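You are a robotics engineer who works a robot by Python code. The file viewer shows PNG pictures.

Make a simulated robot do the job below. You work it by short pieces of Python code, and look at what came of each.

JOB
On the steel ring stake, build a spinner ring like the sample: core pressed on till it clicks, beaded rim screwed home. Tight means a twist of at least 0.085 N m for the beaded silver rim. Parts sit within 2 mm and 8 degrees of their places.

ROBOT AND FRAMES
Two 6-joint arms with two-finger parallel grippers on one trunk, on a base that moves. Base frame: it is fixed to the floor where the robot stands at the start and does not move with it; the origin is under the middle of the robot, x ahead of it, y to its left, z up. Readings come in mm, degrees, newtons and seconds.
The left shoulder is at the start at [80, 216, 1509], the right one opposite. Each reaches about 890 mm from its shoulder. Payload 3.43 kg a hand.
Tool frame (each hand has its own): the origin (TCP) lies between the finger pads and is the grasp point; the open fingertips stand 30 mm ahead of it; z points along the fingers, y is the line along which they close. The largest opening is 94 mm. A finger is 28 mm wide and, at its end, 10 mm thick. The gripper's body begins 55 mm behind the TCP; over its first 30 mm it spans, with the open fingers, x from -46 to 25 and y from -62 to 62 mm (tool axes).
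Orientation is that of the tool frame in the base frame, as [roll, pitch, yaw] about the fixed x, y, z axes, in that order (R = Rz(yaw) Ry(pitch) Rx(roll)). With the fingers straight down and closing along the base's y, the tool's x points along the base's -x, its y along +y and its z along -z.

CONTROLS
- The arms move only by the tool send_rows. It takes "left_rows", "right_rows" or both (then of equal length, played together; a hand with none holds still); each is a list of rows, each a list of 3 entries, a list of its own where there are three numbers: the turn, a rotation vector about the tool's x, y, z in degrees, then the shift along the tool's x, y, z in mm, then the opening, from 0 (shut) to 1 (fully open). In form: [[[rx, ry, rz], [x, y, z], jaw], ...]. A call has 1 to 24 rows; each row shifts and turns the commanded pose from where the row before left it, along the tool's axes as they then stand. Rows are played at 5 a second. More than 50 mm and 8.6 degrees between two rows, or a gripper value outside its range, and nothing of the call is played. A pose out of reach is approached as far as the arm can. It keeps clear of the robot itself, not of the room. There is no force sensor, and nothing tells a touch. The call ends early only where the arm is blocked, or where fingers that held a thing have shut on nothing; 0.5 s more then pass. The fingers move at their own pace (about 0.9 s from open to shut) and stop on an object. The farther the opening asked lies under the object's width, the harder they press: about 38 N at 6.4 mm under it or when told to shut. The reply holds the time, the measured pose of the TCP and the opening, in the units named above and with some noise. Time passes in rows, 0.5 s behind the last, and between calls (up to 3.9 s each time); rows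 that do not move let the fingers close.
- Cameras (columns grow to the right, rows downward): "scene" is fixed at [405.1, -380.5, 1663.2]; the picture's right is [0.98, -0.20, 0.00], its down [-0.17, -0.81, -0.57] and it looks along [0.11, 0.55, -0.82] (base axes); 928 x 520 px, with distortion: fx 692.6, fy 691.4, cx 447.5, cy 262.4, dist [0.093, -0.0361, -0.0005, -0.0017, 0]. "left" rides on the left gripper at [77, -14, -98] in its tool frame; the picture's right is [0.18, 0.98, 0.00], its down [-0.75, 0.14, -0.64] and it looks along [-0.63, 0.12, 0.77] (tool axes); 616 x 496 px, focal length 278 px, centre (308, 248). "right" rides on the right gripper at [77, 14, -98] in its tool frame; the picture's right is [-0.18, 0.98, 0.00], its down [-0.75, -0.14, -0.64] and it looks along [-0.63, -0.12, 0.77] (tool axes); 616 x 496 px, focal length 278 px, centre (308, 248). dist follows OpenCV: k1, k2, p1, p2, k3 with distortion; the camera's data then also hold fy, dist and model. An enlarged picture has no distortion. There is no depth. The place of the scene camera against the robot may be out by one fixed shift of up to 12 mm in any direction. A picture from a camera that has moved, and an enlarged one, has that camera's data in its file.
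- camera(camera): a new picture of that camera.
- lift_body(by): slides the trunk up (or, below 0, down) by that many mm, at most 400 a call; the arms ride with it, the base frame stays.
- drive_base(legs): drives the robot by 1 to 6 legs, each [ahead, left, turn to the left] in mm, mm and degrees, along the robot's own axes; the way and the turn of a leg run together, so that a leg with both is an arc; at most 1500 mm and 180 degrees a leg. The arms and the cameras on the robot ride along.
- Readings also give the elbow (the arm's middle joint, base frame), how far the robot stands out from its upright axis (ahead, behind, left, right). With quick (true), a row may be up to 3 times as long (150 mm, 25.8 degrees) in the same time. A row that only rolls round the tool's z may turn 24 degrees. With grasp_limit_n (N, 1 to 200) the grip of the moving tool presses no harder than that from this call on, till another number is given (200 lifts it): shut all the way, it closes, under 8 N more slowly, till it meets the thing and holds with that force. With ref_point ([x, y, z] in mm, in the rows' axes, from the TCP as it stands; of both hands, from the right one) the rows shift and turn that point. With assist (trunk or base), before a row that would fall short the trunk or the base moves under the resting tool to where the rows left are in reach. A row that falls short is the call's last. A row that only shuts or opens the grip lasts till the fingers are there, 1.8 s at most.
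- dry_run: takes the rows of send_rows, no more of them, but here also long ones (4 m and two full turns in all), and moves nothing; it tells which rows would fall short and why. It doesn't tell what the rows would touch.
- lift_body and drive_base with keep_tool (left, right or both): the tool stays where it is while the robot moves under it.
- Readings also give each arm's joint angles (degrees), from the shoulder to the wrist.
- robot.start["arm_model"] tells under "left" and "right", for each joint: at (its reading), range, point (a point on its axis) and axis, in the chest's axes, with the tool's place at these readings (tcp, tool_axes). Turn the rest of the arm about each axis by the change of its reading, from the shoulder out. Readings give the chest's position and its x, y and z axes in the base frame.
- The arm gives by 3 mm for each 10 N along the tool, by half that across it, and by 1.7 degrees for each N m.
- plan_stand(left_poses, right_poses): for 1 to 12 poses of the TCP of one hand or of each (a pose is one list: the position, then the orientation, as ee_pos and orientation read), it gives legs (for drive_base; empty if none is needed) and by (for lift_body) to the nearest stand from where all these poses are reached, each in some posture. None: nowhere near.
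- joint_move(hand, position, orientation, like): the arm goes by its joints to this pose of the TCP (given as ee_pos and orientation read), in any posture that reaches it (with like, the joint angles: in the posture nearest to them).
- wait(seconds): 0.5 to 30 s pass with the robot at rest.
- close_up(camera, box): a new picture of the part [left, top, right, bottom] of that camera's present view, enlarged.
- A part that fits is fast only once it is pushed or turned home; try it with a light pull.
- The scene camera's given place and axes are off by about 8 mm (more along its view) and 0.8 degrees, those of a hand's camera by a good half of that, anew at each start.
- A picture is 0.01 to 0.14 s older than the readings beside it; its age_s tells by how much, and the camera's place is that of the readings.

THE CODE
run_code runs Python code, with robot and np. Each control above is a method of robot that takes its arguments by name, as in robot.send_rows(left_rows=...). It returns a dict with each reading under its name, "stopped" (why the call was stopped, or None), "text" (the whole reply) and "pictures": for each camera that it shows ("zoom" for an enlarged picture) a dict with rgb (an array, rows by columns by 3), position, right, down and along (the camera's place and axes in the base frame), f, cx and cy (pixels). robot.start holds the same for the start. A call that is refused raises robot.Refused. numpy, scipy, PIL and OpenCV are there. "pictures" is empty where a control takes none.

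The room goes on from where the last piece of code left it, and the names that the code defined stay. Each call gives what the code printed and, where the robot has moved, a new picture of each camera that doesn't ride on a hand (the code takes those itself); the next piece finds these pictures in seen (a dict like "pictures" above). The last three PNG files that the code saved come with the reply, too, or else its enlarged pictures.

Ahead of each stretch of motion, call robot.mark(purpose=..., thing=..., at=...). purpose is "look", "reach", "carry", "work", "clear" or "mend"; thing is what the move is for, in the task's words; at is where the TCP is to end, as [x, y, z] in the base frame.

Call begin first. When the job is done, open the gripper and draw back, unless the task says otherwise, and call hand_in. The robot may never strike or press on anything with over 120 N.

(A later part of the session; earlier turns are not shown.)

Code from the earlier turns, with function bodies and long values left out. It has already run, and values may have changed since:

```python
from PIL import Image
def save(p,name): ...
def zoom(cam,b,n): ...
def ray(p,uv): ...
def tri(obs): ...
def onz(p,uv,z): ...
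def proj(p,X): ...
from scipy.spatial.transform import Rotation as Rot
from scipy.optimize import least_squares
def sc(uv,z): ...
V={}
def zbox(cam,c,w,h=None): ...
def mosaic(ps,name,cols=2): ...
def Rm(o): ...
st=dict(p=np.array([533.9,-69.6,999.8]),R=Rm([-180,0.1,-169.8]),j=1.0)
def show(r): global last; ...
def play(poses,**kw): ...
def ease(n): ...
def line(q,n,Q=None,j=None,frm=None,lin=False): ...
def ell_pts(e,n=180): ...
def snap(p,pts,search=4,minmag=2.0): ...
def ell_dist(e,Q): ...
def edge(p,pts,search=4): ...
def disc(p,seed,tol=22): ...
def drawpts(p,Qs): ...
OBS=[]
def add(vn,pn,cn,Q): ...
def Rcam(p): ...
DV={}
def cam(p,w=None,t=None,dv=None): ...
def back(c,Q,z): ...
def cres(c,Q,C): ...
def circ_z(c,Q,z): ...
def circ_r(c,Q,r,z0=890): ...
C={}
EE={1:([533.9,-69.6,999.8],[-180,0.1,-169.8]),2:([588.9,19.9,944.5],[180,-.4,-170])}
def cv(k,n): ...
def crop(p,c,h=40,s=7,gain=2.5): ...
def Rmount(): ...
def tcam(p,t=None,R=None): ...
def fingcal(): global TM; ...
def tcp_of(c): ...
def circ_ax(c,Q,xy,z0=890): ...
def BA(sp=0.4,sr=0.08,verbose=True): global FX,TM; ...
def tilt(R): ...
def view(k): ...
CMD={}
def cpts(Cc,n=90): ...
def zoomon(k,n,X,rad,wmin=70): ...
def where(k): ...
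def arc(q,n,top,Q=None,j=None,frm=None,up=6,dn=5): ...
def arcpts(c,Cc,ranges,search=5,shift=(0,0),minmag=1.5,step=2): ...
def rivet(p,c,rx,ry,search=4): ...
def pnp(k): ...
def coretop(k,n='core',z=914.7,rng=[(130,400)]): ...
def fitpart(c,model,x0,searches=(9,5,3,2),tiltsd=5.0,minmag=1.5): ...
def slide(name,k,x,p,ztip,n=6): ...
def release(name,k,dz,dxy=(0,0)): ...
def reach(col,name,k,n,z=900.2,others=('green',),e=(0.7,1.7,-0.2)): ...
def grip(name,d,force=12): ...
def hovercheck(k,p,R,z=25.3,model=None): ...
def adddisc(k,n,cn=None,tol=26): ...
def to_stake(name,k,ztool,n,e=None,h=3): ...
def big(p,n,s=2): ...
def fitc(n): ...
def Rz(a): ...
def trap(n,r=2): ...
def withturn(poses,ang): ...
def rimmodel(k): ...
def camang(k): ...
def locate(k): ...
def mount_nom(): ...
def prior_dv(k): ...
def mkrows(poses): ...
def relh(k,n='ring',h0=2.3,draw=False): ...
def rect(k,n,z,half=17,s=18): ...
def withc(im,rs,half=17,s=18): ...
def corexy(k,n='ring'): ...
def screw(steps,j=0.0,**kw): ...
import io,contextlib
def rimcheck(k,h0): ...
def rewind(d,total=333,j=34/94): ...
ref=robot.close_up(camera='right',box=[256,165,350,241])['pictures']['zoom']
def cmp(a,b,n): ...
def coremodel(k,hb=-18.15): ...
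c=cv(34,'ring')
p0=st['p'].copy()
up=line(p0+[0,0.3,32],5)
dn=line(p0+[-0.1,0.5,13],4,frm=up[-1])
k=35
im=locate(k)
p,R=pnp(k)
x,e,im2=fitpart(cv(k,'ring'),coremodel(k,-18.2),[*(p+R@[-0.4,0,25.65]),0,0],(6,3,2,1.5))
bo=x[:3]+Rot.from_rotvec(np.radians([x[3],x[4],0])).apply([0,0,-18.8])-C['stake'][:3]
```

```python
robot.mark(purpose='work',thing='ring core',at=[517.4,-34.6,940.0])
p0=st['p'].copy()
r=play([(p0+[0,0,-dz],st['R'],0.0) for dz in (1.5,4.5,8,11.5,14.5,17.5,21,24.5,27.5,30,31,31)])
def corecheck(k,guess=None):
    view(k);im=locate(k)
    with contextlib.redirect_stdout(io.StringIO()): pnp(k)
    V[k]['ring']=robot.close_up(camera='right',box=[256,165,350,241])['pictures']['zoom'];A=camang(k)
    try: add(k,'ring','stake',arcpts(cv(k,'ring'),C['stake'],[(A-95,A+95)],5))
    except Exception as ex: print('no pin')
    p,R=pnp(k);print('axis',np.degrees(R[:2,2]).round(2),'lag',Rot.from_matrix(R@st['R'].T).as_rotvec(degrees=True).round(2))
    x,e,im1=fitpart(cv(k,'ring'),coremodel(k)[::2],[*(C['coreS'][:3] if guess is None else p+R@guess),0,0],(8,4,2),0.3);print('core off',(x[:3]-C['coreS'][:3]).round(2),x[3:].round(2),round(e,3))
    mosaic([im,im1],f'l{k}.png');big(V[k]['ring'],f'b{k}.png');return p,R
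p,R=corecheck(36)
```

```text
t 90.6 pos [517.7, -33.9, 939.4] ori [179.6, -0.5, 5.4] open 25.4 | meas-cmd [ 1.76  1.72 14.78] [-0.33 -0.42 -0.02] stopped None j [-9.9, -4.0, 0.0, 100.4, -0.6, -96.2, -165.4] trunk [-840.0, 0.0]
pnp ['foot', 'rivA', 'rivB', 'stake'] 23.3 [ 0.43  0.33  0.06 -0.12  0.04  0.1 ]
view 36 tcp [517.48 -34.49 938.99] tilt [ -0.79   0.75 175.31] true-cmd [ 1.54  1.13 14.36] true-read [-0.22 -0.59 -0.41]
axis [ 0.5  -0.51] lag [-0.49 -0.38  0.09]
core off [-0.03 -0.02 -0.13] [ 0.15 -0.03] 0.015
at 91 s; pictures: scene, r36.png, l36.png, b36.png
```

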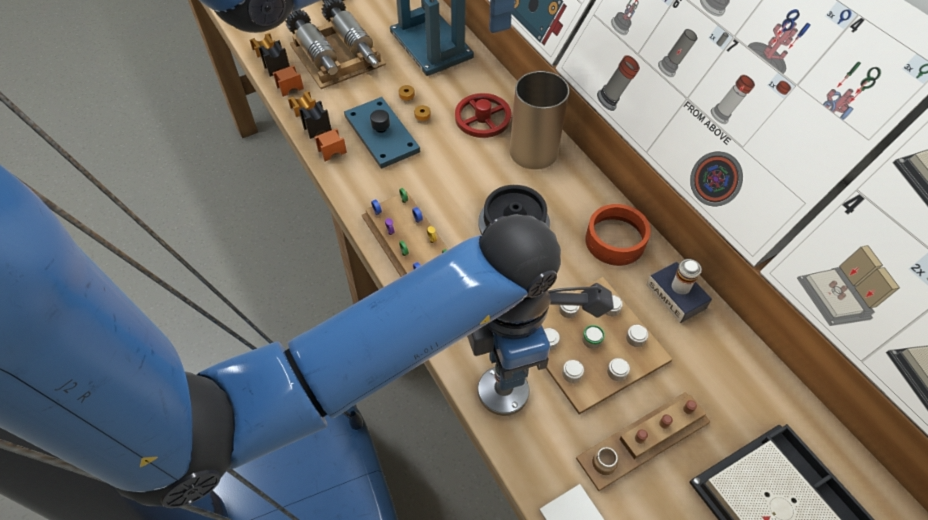

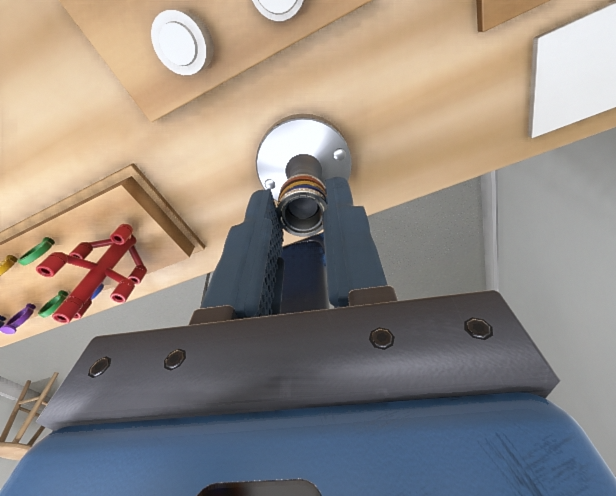

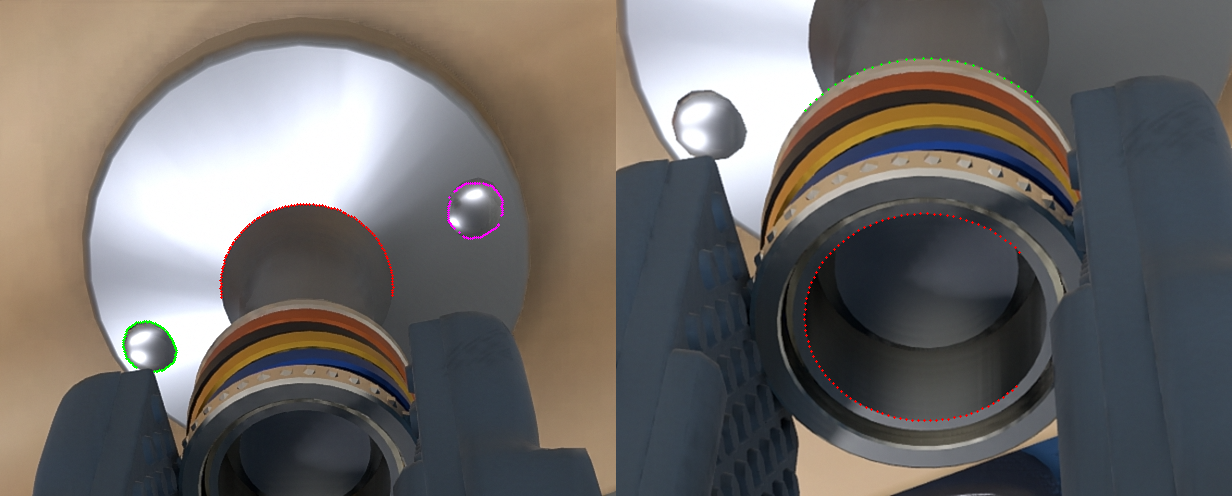

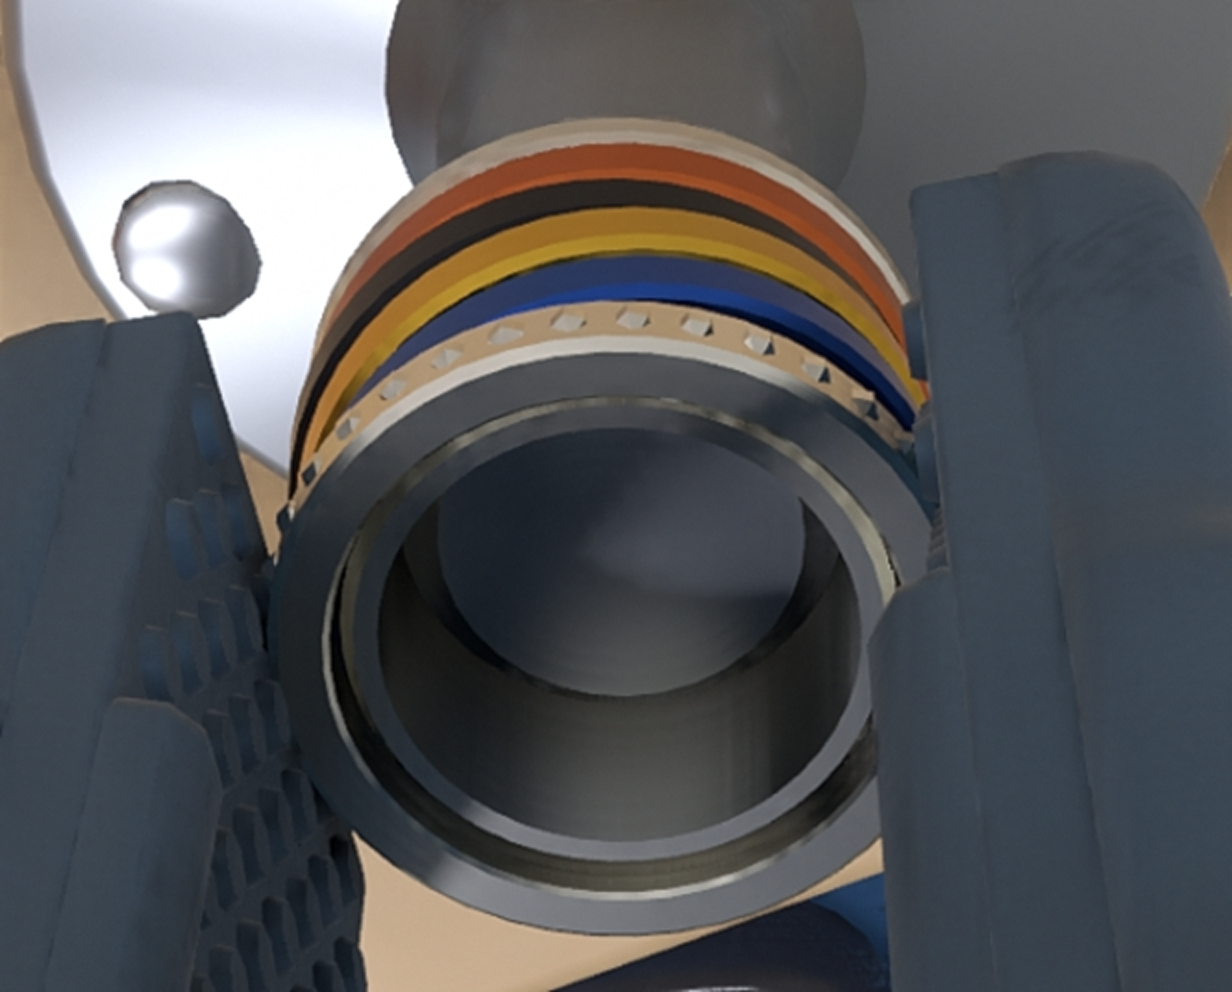

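```python
robot.mark(purpose='clear',thing='ring core',at=[517.3,-34.6,939])
p0,Rk=st['p'].copy(),st['R'].copy()
Rt=Rot.from_rotvec(np.radians([-0.3,-0.35,0])).as_matrix()@Rk
ps=line(p0+[0,0,12.4],4,Rt)
r=play(ps+[(ps[-1][0],Rt,34/94)])
if r['right_opening']>31:
    robot.mark(purpose='reach',thing='beaded silver rim',at=[517,-34.7,942.8])
    r=play(line([p0[0]-0.35,p0[1]-0.2,943.5],2,Rk))
    p,R=corecheck(37);relh(37,h0=1.3)
```

```text
t 92.2 pos [516.1, -34.3, 937.5] ori [179.7, -0.5, 5.4] open 33.7 | meas-cmd [0.16 1.32 0.48] [ 0.07 -0.06 -0.02] stopped None j [-9.9, -4.7, 0.0, 100.9, -0.4, -95.9, -165.4] trunk [-840.0, 0.0]
t 93.1 pos [515.1, -33.8, 942.6] ori [179.9, 0.0, 5.4] open 33.7 | meas-cmd [-0.49  2.02 -0.9 ] [-0.08  0.1  -0.02] stopped None j [-9.7, -4.5, 0.0, 101.9, -0.1, -97.4, -165.6] trunk [-840.0, 0.0]
pnp ['foot', 'rivA', 'rivB', 'stake'] 22.3 [ 1.13 -0.4   0.24 -0.06  0.02  0.11]
view 37 tcp [516.25 -35.06 942.98] tilt [  0.02   0.2  175.31] true-cmd [ 0.66  0.76 -0.52] true-read [ 1.15 -1.26  0.38]
axis [-0.02 -0.13] lag [-0.11  0.13  0.09]
core off [ 0.01 -0.3   1.05] [-0.04 -0.08] 0.023
37 core xy off [-0.61 -0.16] rim over core [1.17 0.9  1.48 1.07] 1.16
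at 93 s; pictures: scene, r37.png, l37.png, b37.png
```

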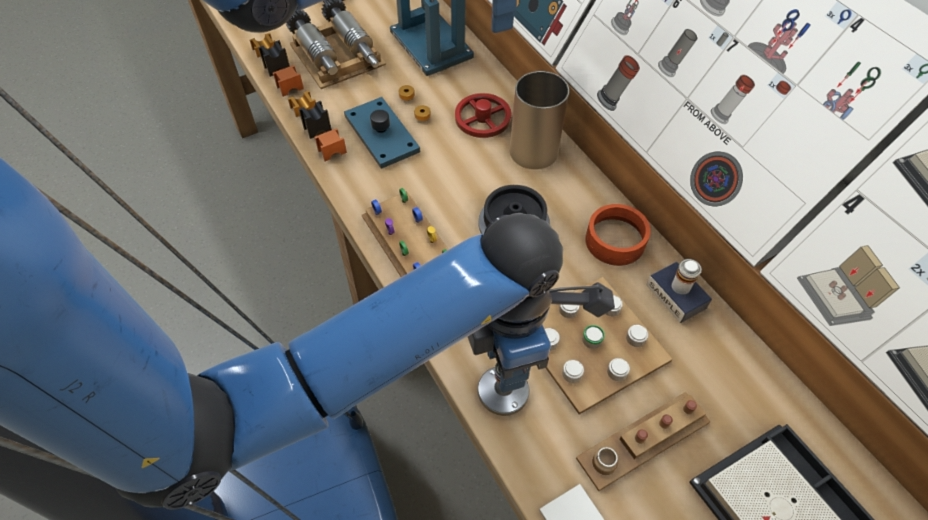

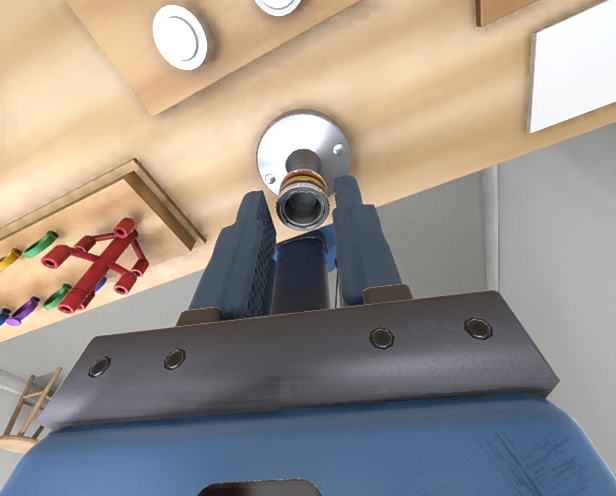

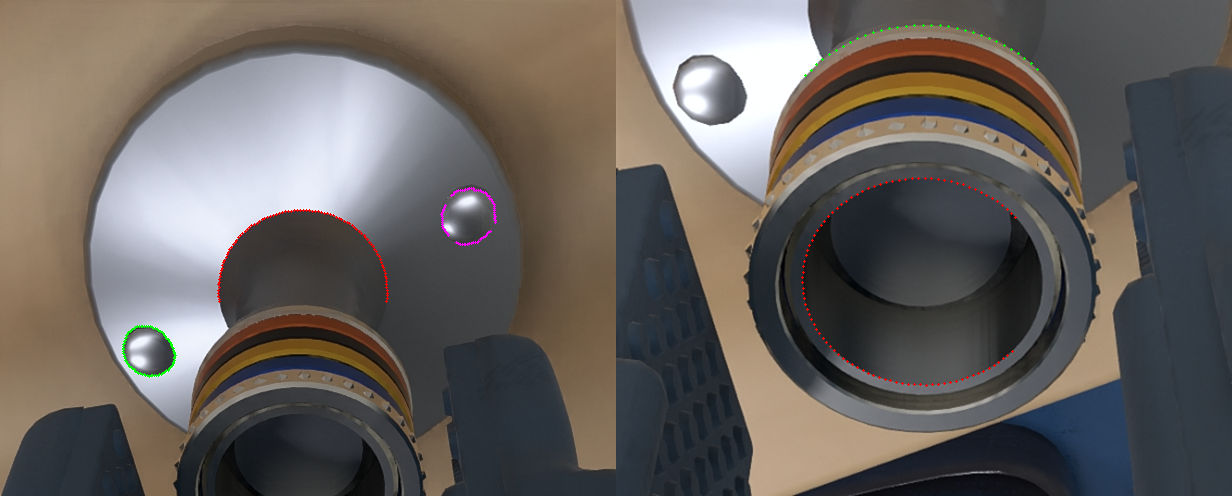

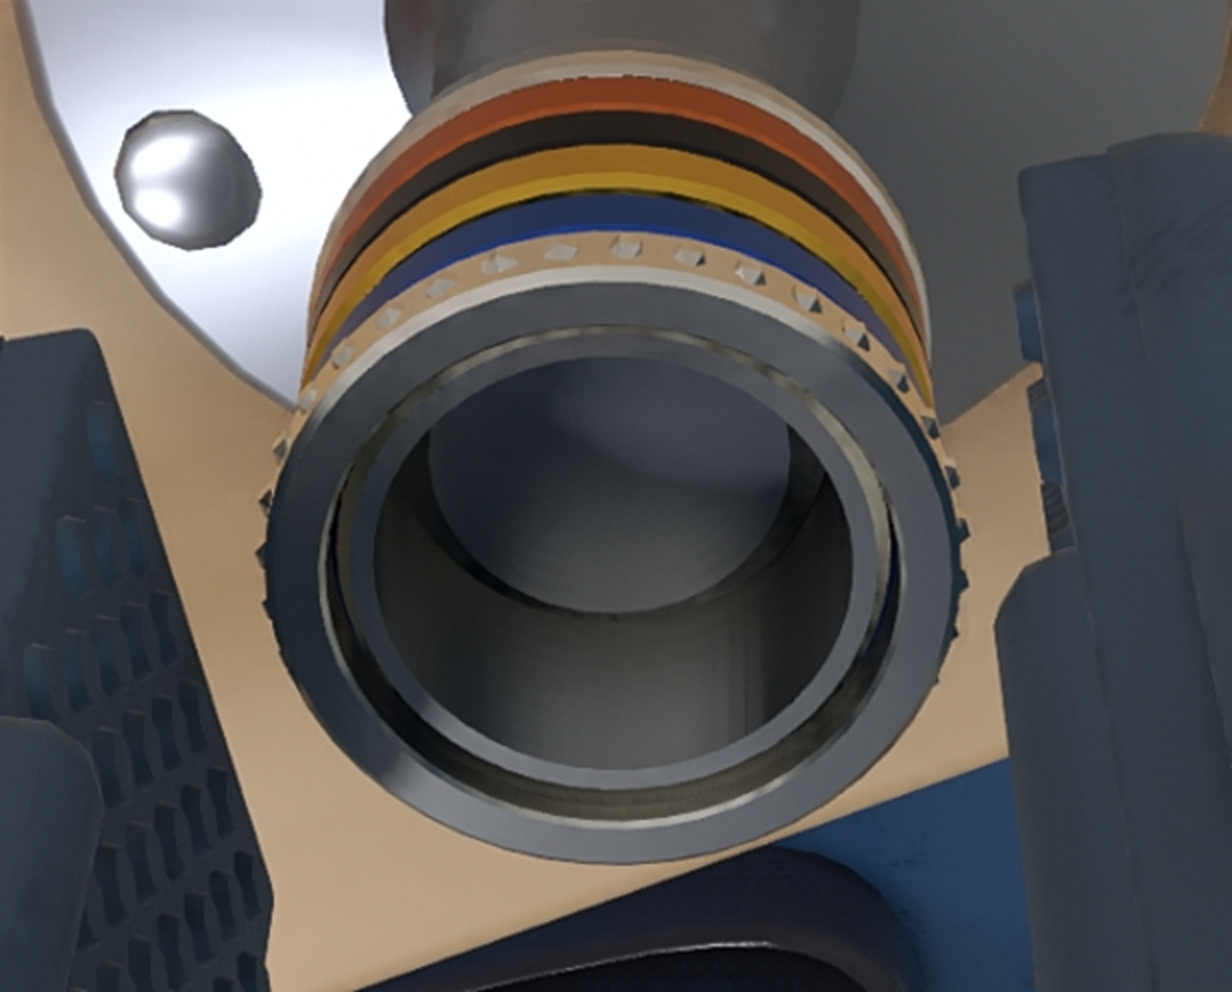

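```python
V['S']['s37']=zoom('scene',[482,352,528,398],'s37')
c=cv('S','s37')
im=drawpts(c,[proj(c,cpts([*C['stake'][:2],895.8,13.19])),proj(c,cpts([*C['stake'][:2],915.9,13.1])),proj(c,cpts(C['foot'])),proj(c,cpts(C['coreS']))])
Image.fromarray(np.vstack([im,c['rgb']])).save('s37b.png')
for k in (23,27,28,29,30,31,33,36,37):
    c=cv(k,'ring');A=camang(k);g=C['coreS'].copy()
    x,e,im1=fitpart(c,coremodel(k)[::2],[*g[:3],0,0],(8,4,2),0.3)
    g[:3]=x[:3];Q=arcpts(c,g,[(A-230,A+50)],2);f,s=circ_r(c,Q,g[3],914)
    gf=np.r_[x[:2],x[2]-18.62,13.19];Qf=arcpts(c,gf,[(A+125,A+235)],3)
    sf=least_squares(lambda a:cres(c,Qf,[a[0],a[1],895.8,13.19]),g[:2]).x;stp=least_squares(lambda a:cres(c,Q,[a[0],a[1],914.42,9.34]),g[:2]).x
    print(k,'fit',(x[:3]-C['coreS'][:3]).round(2),'top free',(f[:3]-C['coreS'][:3]).round(2),round(s,3),'top fixed z',(stp-C['stake'][:2]).round(2),'flange fixed z',(sf-C['stake'][:2]).round(2))
```

```text
s37 {'f': 7839.6, 'cx': -185.9, 'cy': -1014.0} (518, 928, 3)
23 fit [-0.05  0.02  0.11] top free [ 0.02  0.01 -0.  ] 0.011 top fixed z [0.02 0.01] flange fixed z [-0.02  0.02]
27 fit [ 0.08 -0.04  0.16] top free [ 0.1  -0.04  0.19] 0.018 top fixed z [-0.02 -0.01] flange fixed z [ 0.   -0.03]
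28 fit [ 1.09 -0.43 -2.71] top free [-0.51 -0.12 -0.04] 0.012 top fixed z [-0.53 -0.12] flange fixed z [-0.01 -0.25]
29 fit [-0.55 -0.12 -0.22] top free [-0.63 -0.14 -0.36] 0.016 top fixed z [-0.42 -0.08] flange fixed z [-0.43 -0.07]
30 fit [-0.38 -0.09 -0.02] top free [-0.38 -0.09 -0.02] 0.013 top fixed z [-0.37 -0.09] flange fixed z [-0.37 -0.11]
31 fit [-0.01  0.08  0.96] top free [-0.24  0.01  0.56] 0.019 top fixed z [-0.58 -0.08] flange fixed z [-0.28 -0.05]
33 fit [-0.07 -0.06 -0.19] top free [-0.12 -0.05 -0.26] 0.013 top fixed z [ 0.04 -0.08] flange fixed z [ 0.02 -0.07]
36 fit [-0.03 -0.02 -0.13] top free [-0.05 -0.02 -0.16] 0.015 top fixed z [ 0.04 -0.04] flange fixed z [0.02 0.01]
37 fit [ 0.01 -0.3   1.05] top free [-0.06 -0.29  0.93] 0.013 top fixed z [-0.62 -0.17] flange fixed z [-0.41 -0.24]
at 93 s; pictures: s37.png, s37b.png
```

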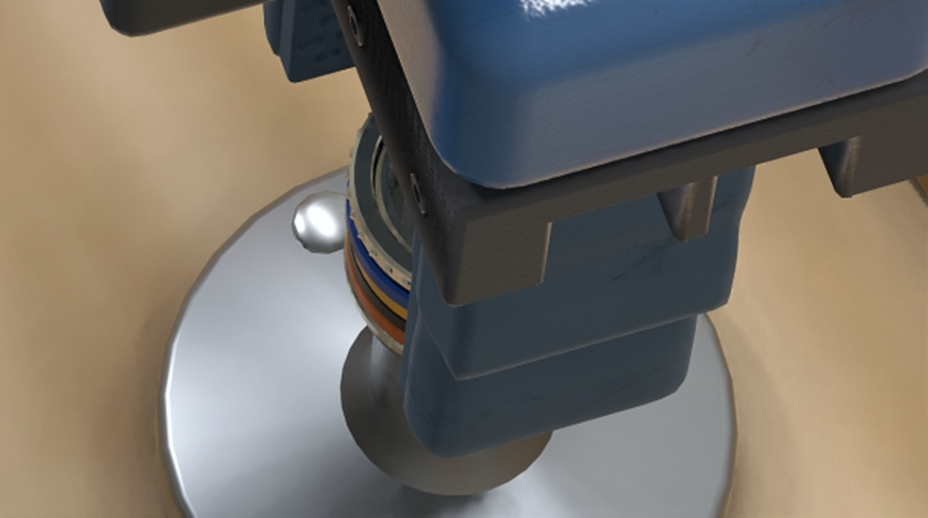

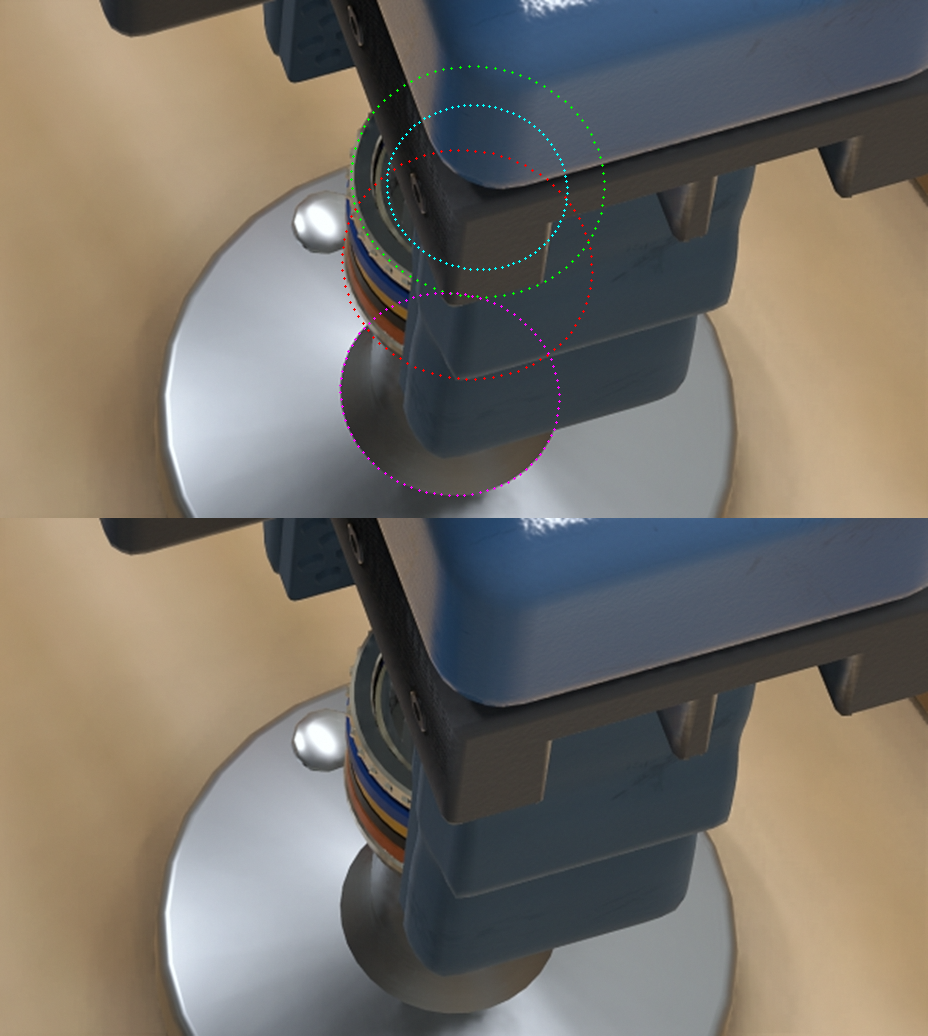

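```python
def corecheck(k,h0=None):
    view(k);im=locate(k)
    with contextlib.redirect_stdout(io.StringIO()): pnp(k)
    V[k]['ring']=robot.close_up(camera='right',box=[256,165,350,241])['pictures']['zoom'];A=camang(k)
    try: add(k,'ring','stake',arcpts(cv(k,'ring'),C['stake'],[(A-95,A+95)],5))
    except Exception as ex: print('no pin')
    p,R=pnp(k);print('axis',np.degrees(R[:2,2]).round(2),'lag',Rot.from_matrix(R@st['R'].T).as_rotvec(degrees=True).round(2))
    c=cv(k,'ring');g=C['coreS'].copy()
    for sr in (9,4,2):
        Q=arcpts(c,g,[(A-130,A+130)] if sr>5 else [(A-230,A+55)],sr);g[:2]=least_squares(lambda a:cres(c,Q,[a[0],a[1],g[2],g[3]]),g[:2],loss='cauchy',f_scale=.05).x
    f,s=circ_r(c,Q,g[3],914)
    Qf=arcpts(c,np.r_[f[:2],f[2]-18.62,13.19],[(A+125,A+235)],3);sf=least_squares(lambda a:cres(c,Qf,[a[0],a[1],895.8,13.19]),g[:2]).x
    print('CORE free',(f[:3]-C['coreS'][:3]).round(2),round(s,3),len(Q),'top@z',(g[:2]-C['stake'][:2]).round(2),'flange@z',(sf-C['stake'][:2]).round(2),'in tool',(R.T@(f[:3]-p)).round(2))
    if h0 is not None: relh(k,h0=h0)
    big(V[k]['ring'],f'b{k}.png');return p,R
robot.mark(purpose='reach',thing='beaded silver rim',at=[517.1,-34.9,943.7])
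r=screw([(0,(0.7,0.1,0.9))],grasp_limit_n=6)
p,R=corecheck(38)
```

```text
t 93.9 pos [517.1, -35.7, 943.4] ori [179.9, 0.1, 5.4] open 26.0 | meas-cmd [ 0.81  0.02 -1.  ] [-0.09  0.2  -0.02] stopped None j [-9.7, -4.3, 0.0, 101.9, -0.1, -97.6, -165.6] trunk [-840.0, 0.0]
pnp ['foot', 'rivA', 'rivB', 'stake'] 22.0 [ 0.52  0.63 -0.14 -0.05  0.05  0.09]
view 38 tcp [517.24 -34.7  944.08] tilt [  0.19   0.21 175.29] true-cmd [ 0.95  1.02 -0.32] true-read [0.14 1.   0.68]
axis [-0.13 -0.13] lag [-0.11  0.24  0.07]
CORE free [-0.02 -0.05  1.09] 0.014 141 top@z [-0.67  0.13] flange@z [-0.49 -0.03] in tool [-0.21 -0.07 28.57]
at 94 s; pictures: scene, r38.png, b38.png
```

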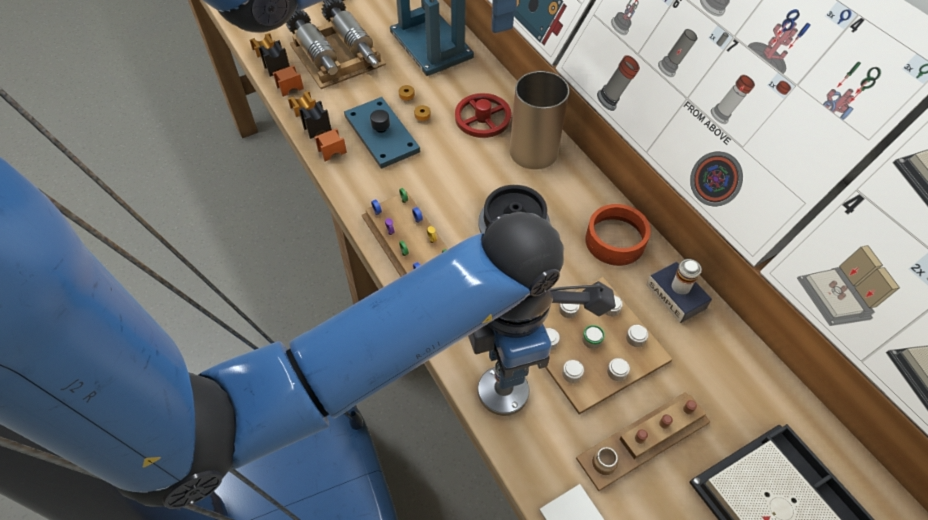

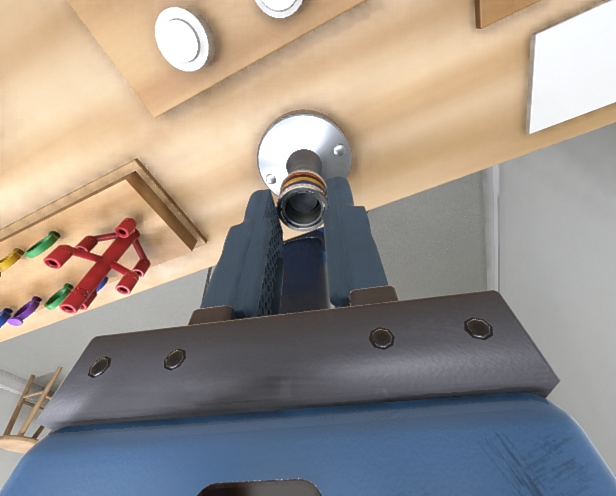

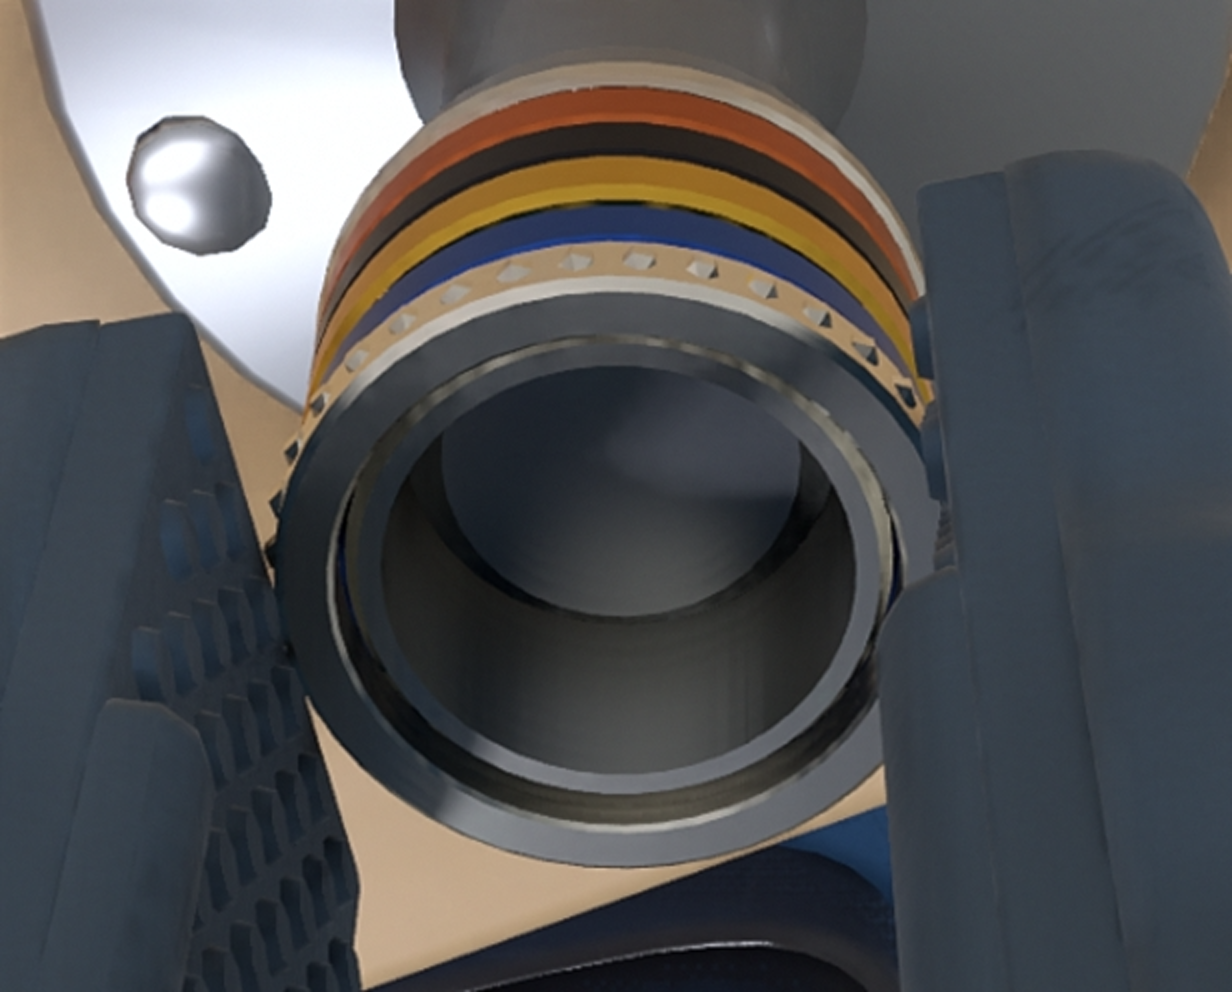

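```python
robot.mark(purpose='work',thing='ring core',at=[517.2,-34.7,943])
r=screw([0,(0,(0,0,-1.2)),(0,(0,0,-1.6)),(0,(0,0,-1.6)),(0,(0,0,-1.3))],grasp_limit_n=24)
p,R=corecheck(39)
```

```text
t 95.3 pos [518.1, -34.6, 942.9] ori [179.9, -0.1, 5.4] open 25.7 | meas-cmd [1.81 1.12 4.2 ] [-0.07  0.   -0.02] stopped None j [-9.7, -4.2, 0.0, 101.3, -0.1, -97.2, -165.6] trunk [-840.0, 0.0]
pnp ['foot', 'rivA', 'rivB', 'stake'] 20.6 [ 0.24  0.11 -0.23 -0.07  0.06  0.1 ]
view 39 tcp [517.48 -34.68 942.54] tilt [ -0.08   0.25 175.31] true-cmd [1.19 1.05 3.84] true-read [-0.62 -0.08 -0.36]
axis [ 0.05 -0.17] lag [-0.14  0.07  0.09]
CORE free [ 0.28  0.02 -0.1 ] 0.016 142 top@z [0.34 0.01] flange@z [0.32 0.01] in tool [-0.22 -0.12 28.21]
at 95 s; pictures: scene, r39.png, b39.png
```

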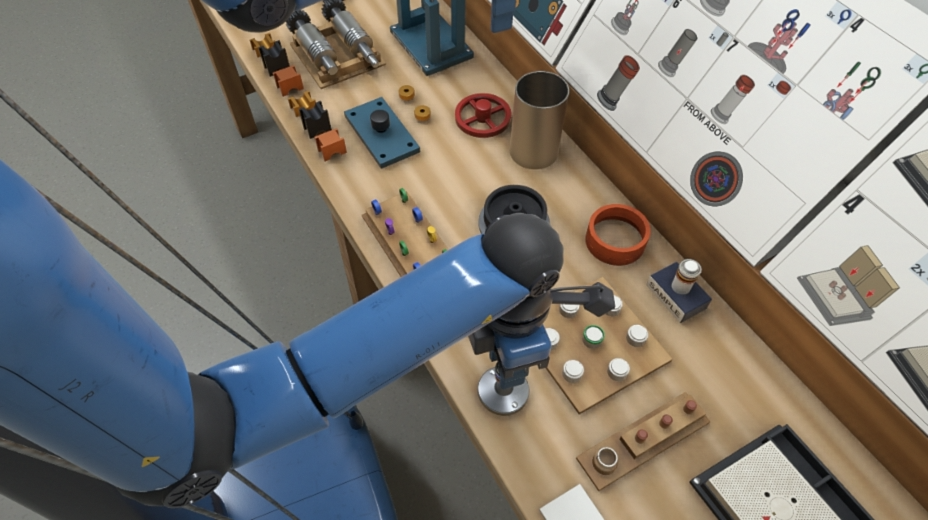

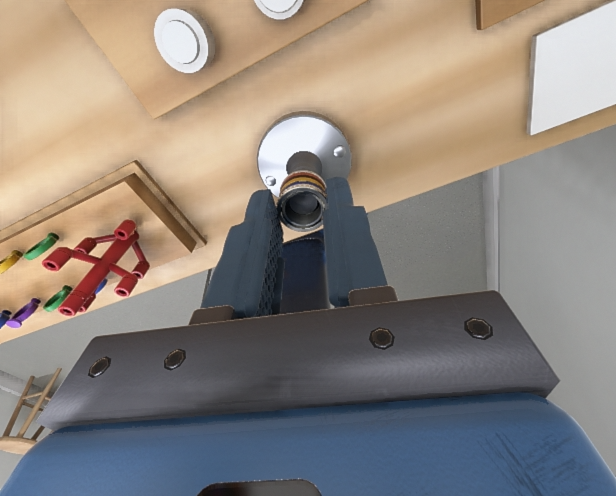

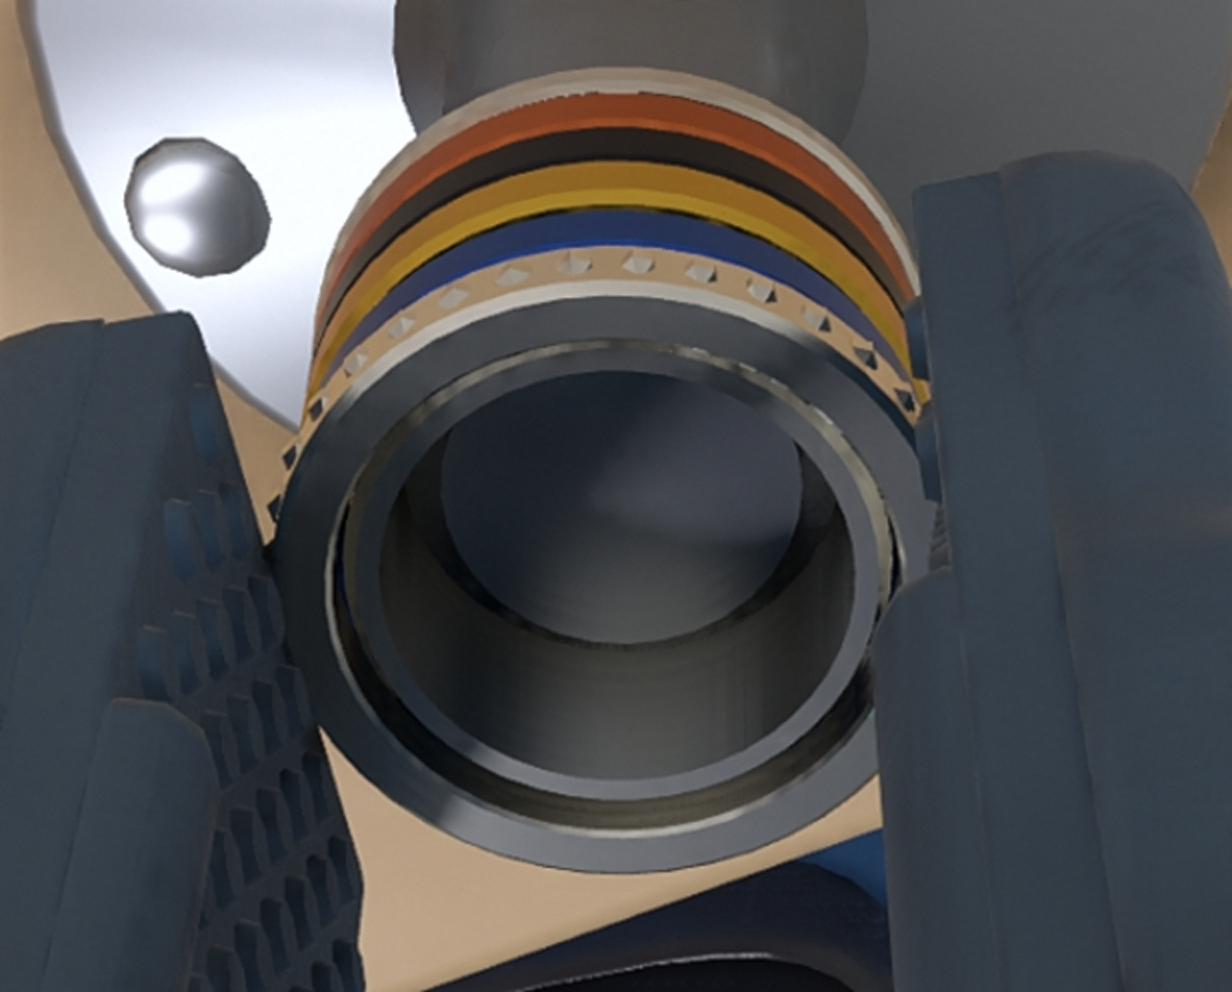

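```python
robot.mark(purpose='work',thing='ring core',at=[517.2,-34.7,942.3])
r=screw([(0,(0,0,-0.6)),(0,(0,0,-1.5)),(0,(0,0,-1.2))],grasp_limit_n=200)
p,R=corecheck(40)
```

```text
t 96.0 pos [518.0, -34.5, 942.6] ori [179.7, -0.3, 5.4] open 25.6 | meas-cmd [1.71 1.22 7.2 ] [-0.25 -0.21 -0.02] stopped None j [-9.7, -4.2, 0.0, 101.2, -0.3, -96.9, -165.6] trunk [-840.0, 0.0]
pnp ['foot', 'rivA', 'rivB', 'stake'] 20.0 [ 0.13  0.06 -0.26  0.    0.05  0.1 ]
view 40 tcp [517.42 -34.56 942.3 ] tilt [ -0.43   0.39 175.32] true-cmd [1.13 1.16 6.9 ] true-read [-0.58 -0.06 -0.3 ]
axis [ 0.27 -0.26] lag [-0.24 -0.16  0.1 ]
CORE free [ 0.29  0.05 -0.13] 0.012 143 top@z [0.37 0.04] flange@z [0.34 0.02] in tool [-0.27 -0.09 28.01]
at 96 s; pictures: scene, r40.png, b40.png
```

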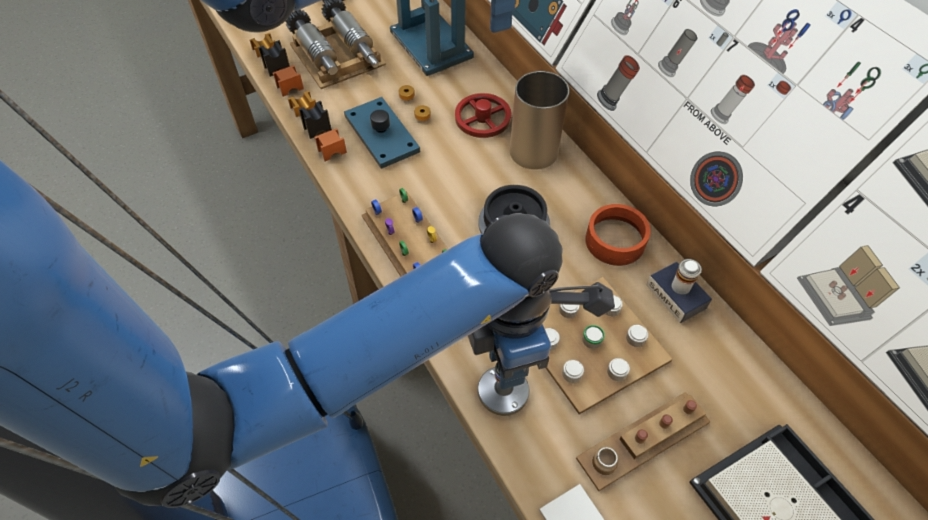

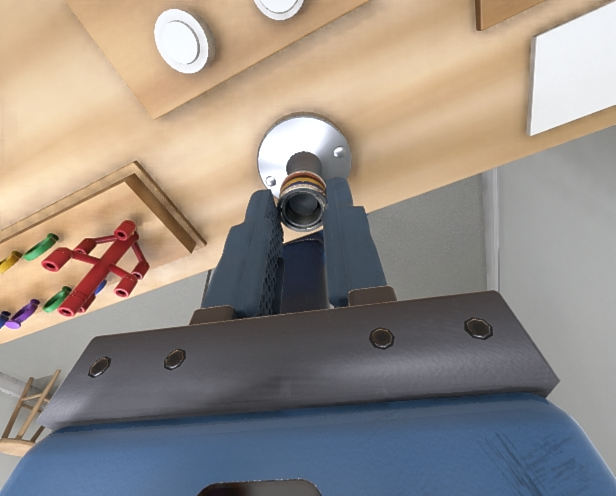

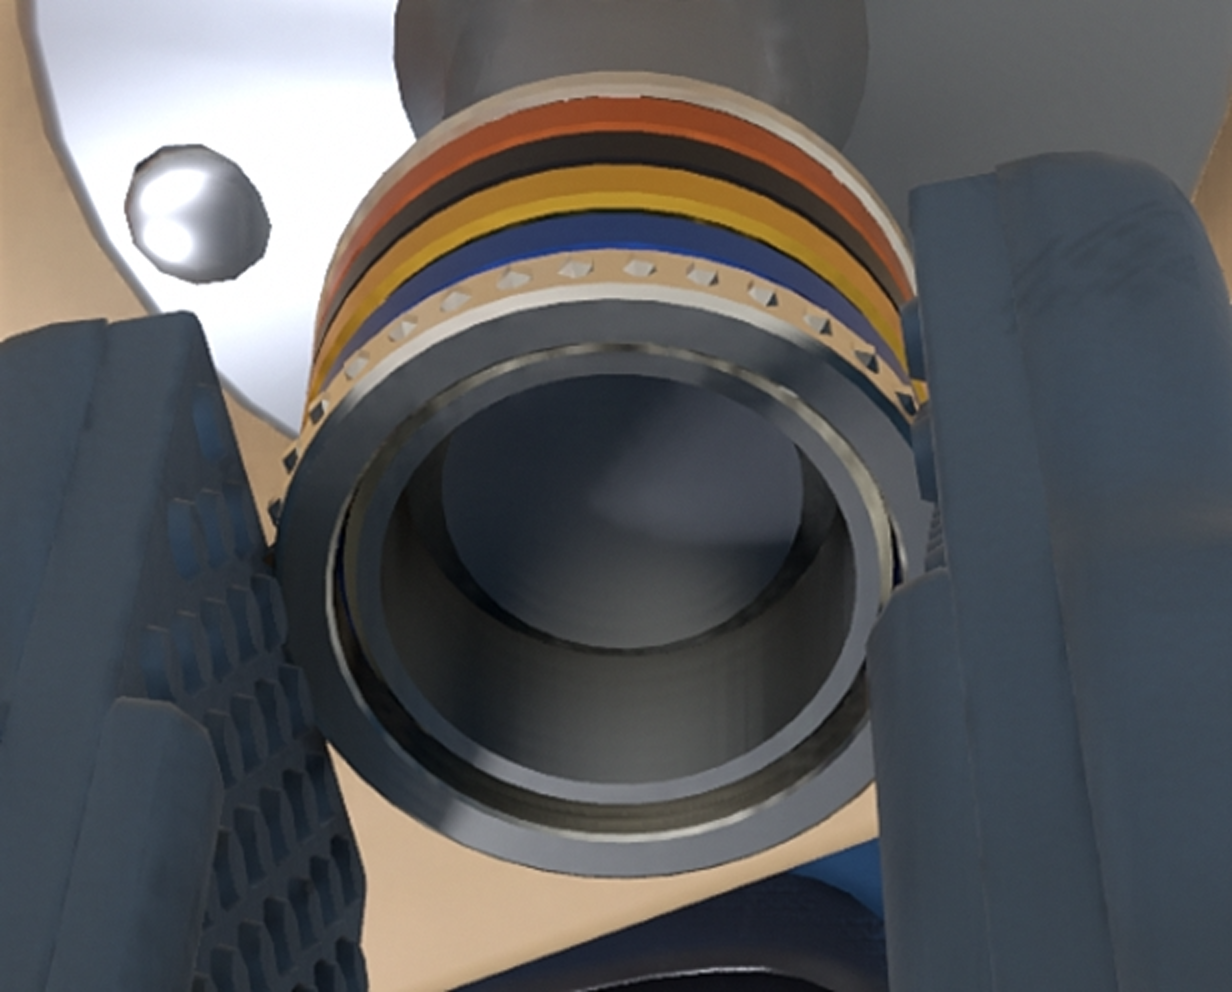

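```python
V['ref']={'full':ref,'ring':ref};EE['ref']=([516.3,-34.6,942.4],[179.9,0.0,5.2]);DV['ref']=prior_dv('ref');CMD['ref']=(CMD[30][0]+[0,-0.6,0.3],CMD[30][1],26,None)
k='ref';A=camang(k)
for sr in (14,6,3):
    OBS[:]=[o for o in OBS if o[0]!='ref'];c=cv(k,'ring')
    add(k,'ring','stake',arcpts(c,C['stake'],[(A-95,A+95)],sr))
    try: add(k,'ring','foot',arcpts(c,C['foot'],[(A+80,A+105),(A+255,A+280)],sr))
    except Exception as ex: print(ex)
    if sr<10: add(k,'ring','rivA',edge(c,proj(c,cpts(C['rivA'],12)),4)[::2])
    p,R=pnp(k)
c=cv(k,'ring');g=C['coreS'].copy()
for sr in (9,4,2):
    Q=arcpts(c,g,[(A-130,A+130)] if sr>5 else [(A-230,A+55)],sr);g[:2]=least_squares(lambda a:cres(c,Q,[a[0],a[1],g[2],g[3]]),g[:2],loss='cauchy',f_scale=.05).x
f,s=circ_r(c,Q,g[3],914);print((f[:3]-C['coreS'][:3]).round(2),(g[:2]-C['stake'][:2]).round(2),(R.T@(f[:3]-p)).round(2))
for kk in (30,31,33,36,37,38,40):
    c=cv(kk,'ring');A=camang(kk);p,R=tcp_of(c);g=C['coreS'].copy()
    for sr in (9,4,2):
        Q=arcpts(c,g,[(A-130,A+130)] if sr>5 else [(A-230,A+55)],sr);g[:2]=least_squares(lambda a:cres(c,Q,[a[0],a[1],g[2],g[3]]),g[:2],loss='cauchy',f_scale=.05).x
    f,s=circ_r(c,Q,g[3],914);print(kk,(f[:3]-C['coreS'][:3]).round(2),(g[:2]-C['stake'][:2]).round(2),(R.T@(f[:3]-p)).round(2),p.round(2))
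mosaic([V[30]['ring'],drawpts(ref,[o[3] for o in OBS if o[0]=='ref']),V[29]['ring'],V[31]['ring']],'mref.png')
```

```text
pnp ['stake', 'foot'] 1.3 [ 0.35  0.43  0.03  0.01 -0.01 -0.01]
view ref tcp [516.94 -34.69 942.7 ] tilt [ -0.02   0.07 175.01] true-cmd [ 1.15  1.09 -1.22] true-read [ 0.64 -0.09  0.3 ]
pnp ['stake', 'foot', 'rivA'] 9.9 [ 0.21  0.5  -0.55  0.02  0.07  0.04]
view ref tcp [516.67 -34.65 942.22] tilt [  0.1    0.06 175.05] true-cmd [ 0.88  1.12 -1.7 ] true-read [ 0.37 -0.05 -0.18]
pnp ['stake', 'foot', 'rivA'] 10.9 [ 0.19  0.51 -0.59  0.02  0.07  0.04]
view ref tcp [516.65 -34.65 942.18] tilt [  0.11   0.06 175.06] true-cmd [ 0.86  1.13 -1.74] true-read [ 0.35 -0.05 -0.22]
[-0.99 -0.   -0.94] [-0.41 -0.15] [-0.61 -0.04 28.7 ]
30 [-0.37 -0.09 -0.02] [-0.36 -0.09] [-0.44  0.6  28.12] [517.   -34.11 942.53]
31 [-0.24  0.01  0.56] [-0.57 -0.06] [-0.77 -0.25 28.61] [517.46 -34.33 943.6 ]
33 [-0.12 -0.05 -0.27] [ 0.05 -0.09] [-0.76 -0.11 25.89] [517.46 -34.67 940.05]
36 [-0.05 -0.02 -0.15] [ 0.05 -0.04] [-0.75 -0.09 24.71] [517.48 -34.49 938.99]
37 [-0.06 -0.29  0.94] [-0.62 -0.14] [ 0.7  -0.09 27.62] [516.25 -35.06 942.98]
38 [-0.02 -0.05  1.09] [-0.67  0.13] [-0.21 -0.07 28.57] [517.24 -34.7  944.08]
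40 [ 0.29  0.05 -0.13] [0.36 0.04] [-0.27 -0.09 28.  ] [517.42 -34.56 942.3 ]
at 96 s; pictures: mref.png
```

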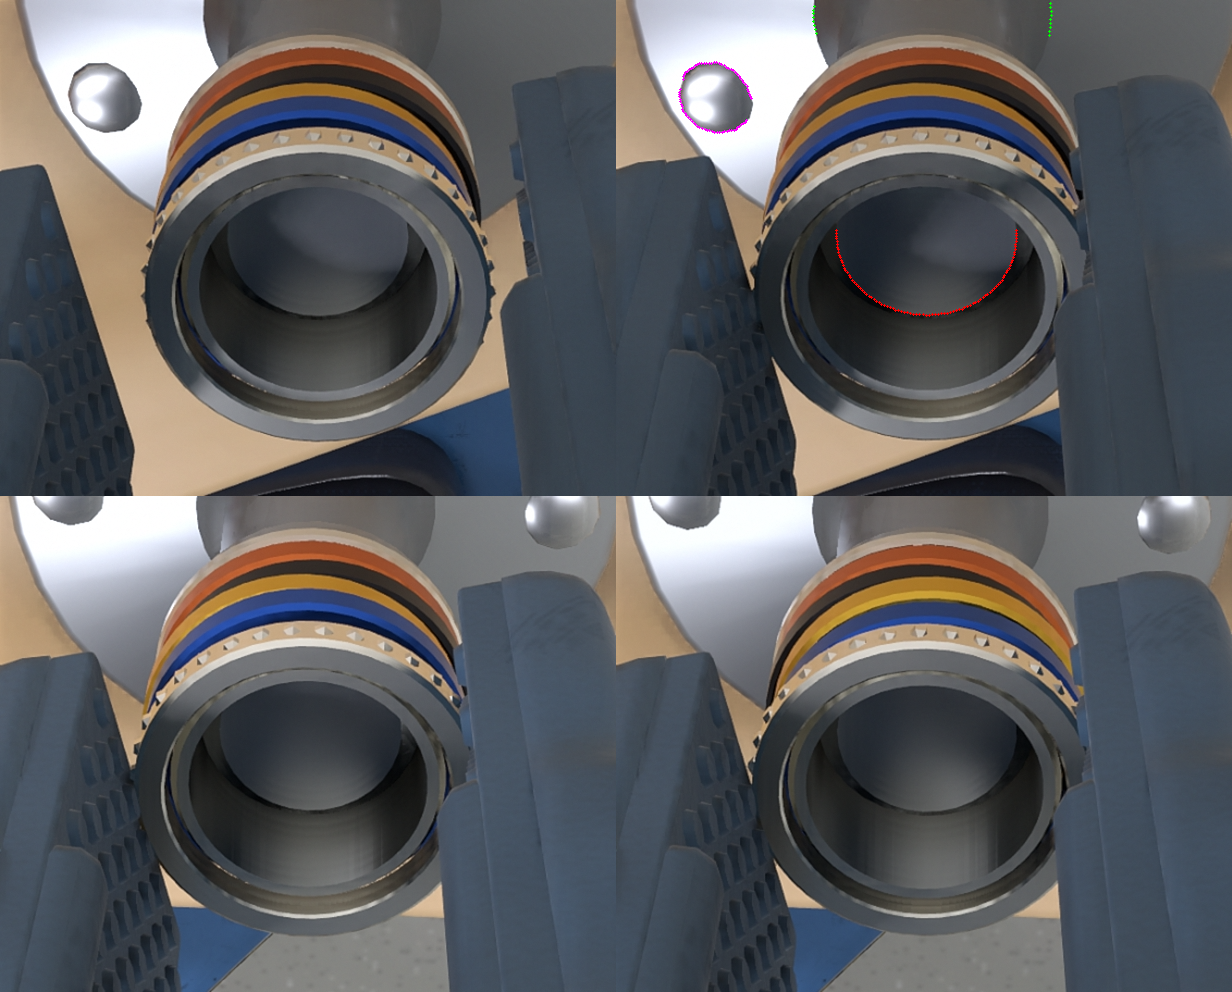

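```python
robot.mark(purpose='work',thing='beaded silver rim',at=[517.2,-34.7,941.8])
r=screw([(0,(0,0,1.2)),(0,(0,0,1.7)),(0,(0,0,1.1))])
p,R=corecheck(41,1.25)
r=screw([0,6,14,20,20,20,(8,(0,0,-0.2)),20,20,20,20,12],grasp_limit_n=15) if False else None
```

```text
t 96.8 pos [518.0, -34.5, 942.7] ori [179.8, -0.2, 5.4] open 25.6 | meas-cmd [1.71 1.22 3.3 ] [-0.16 -0.1  -0.02] stopped None j [-9.7, -4.4, 0.0, 101.6, -0.3, -97.0, -165.5] trunk [-840.0, 0.0]
pnp ['foot', 'rivA', 'rivB', 'stake'] 19.4 [ 0.21  0.09 -0.26 -0.04  0.05  0.11]
view 41 tcp [517.49 -34.57 942.34] tilt [ -0.29   0.35 175.32] true-cmd [1.2  1.16 2.94] true-read [-0.51 -0.07 -0.36]
axis [ 0.18 -0.24] lag [-0.22 -0.06  0.1 ]
CORE free [ 0.3   0.06 -0.12] 0.012 143 top@z [0.37 0.05] flange@z [0.36 0.04] in tool [-0.28 -0.1  28.03]
41 core xy off [0.37 0.05] rim over core [1.33 1.26 1.43 1.16] 1.3
at 97 s; pictures: scene, r41.png, b41.png
```

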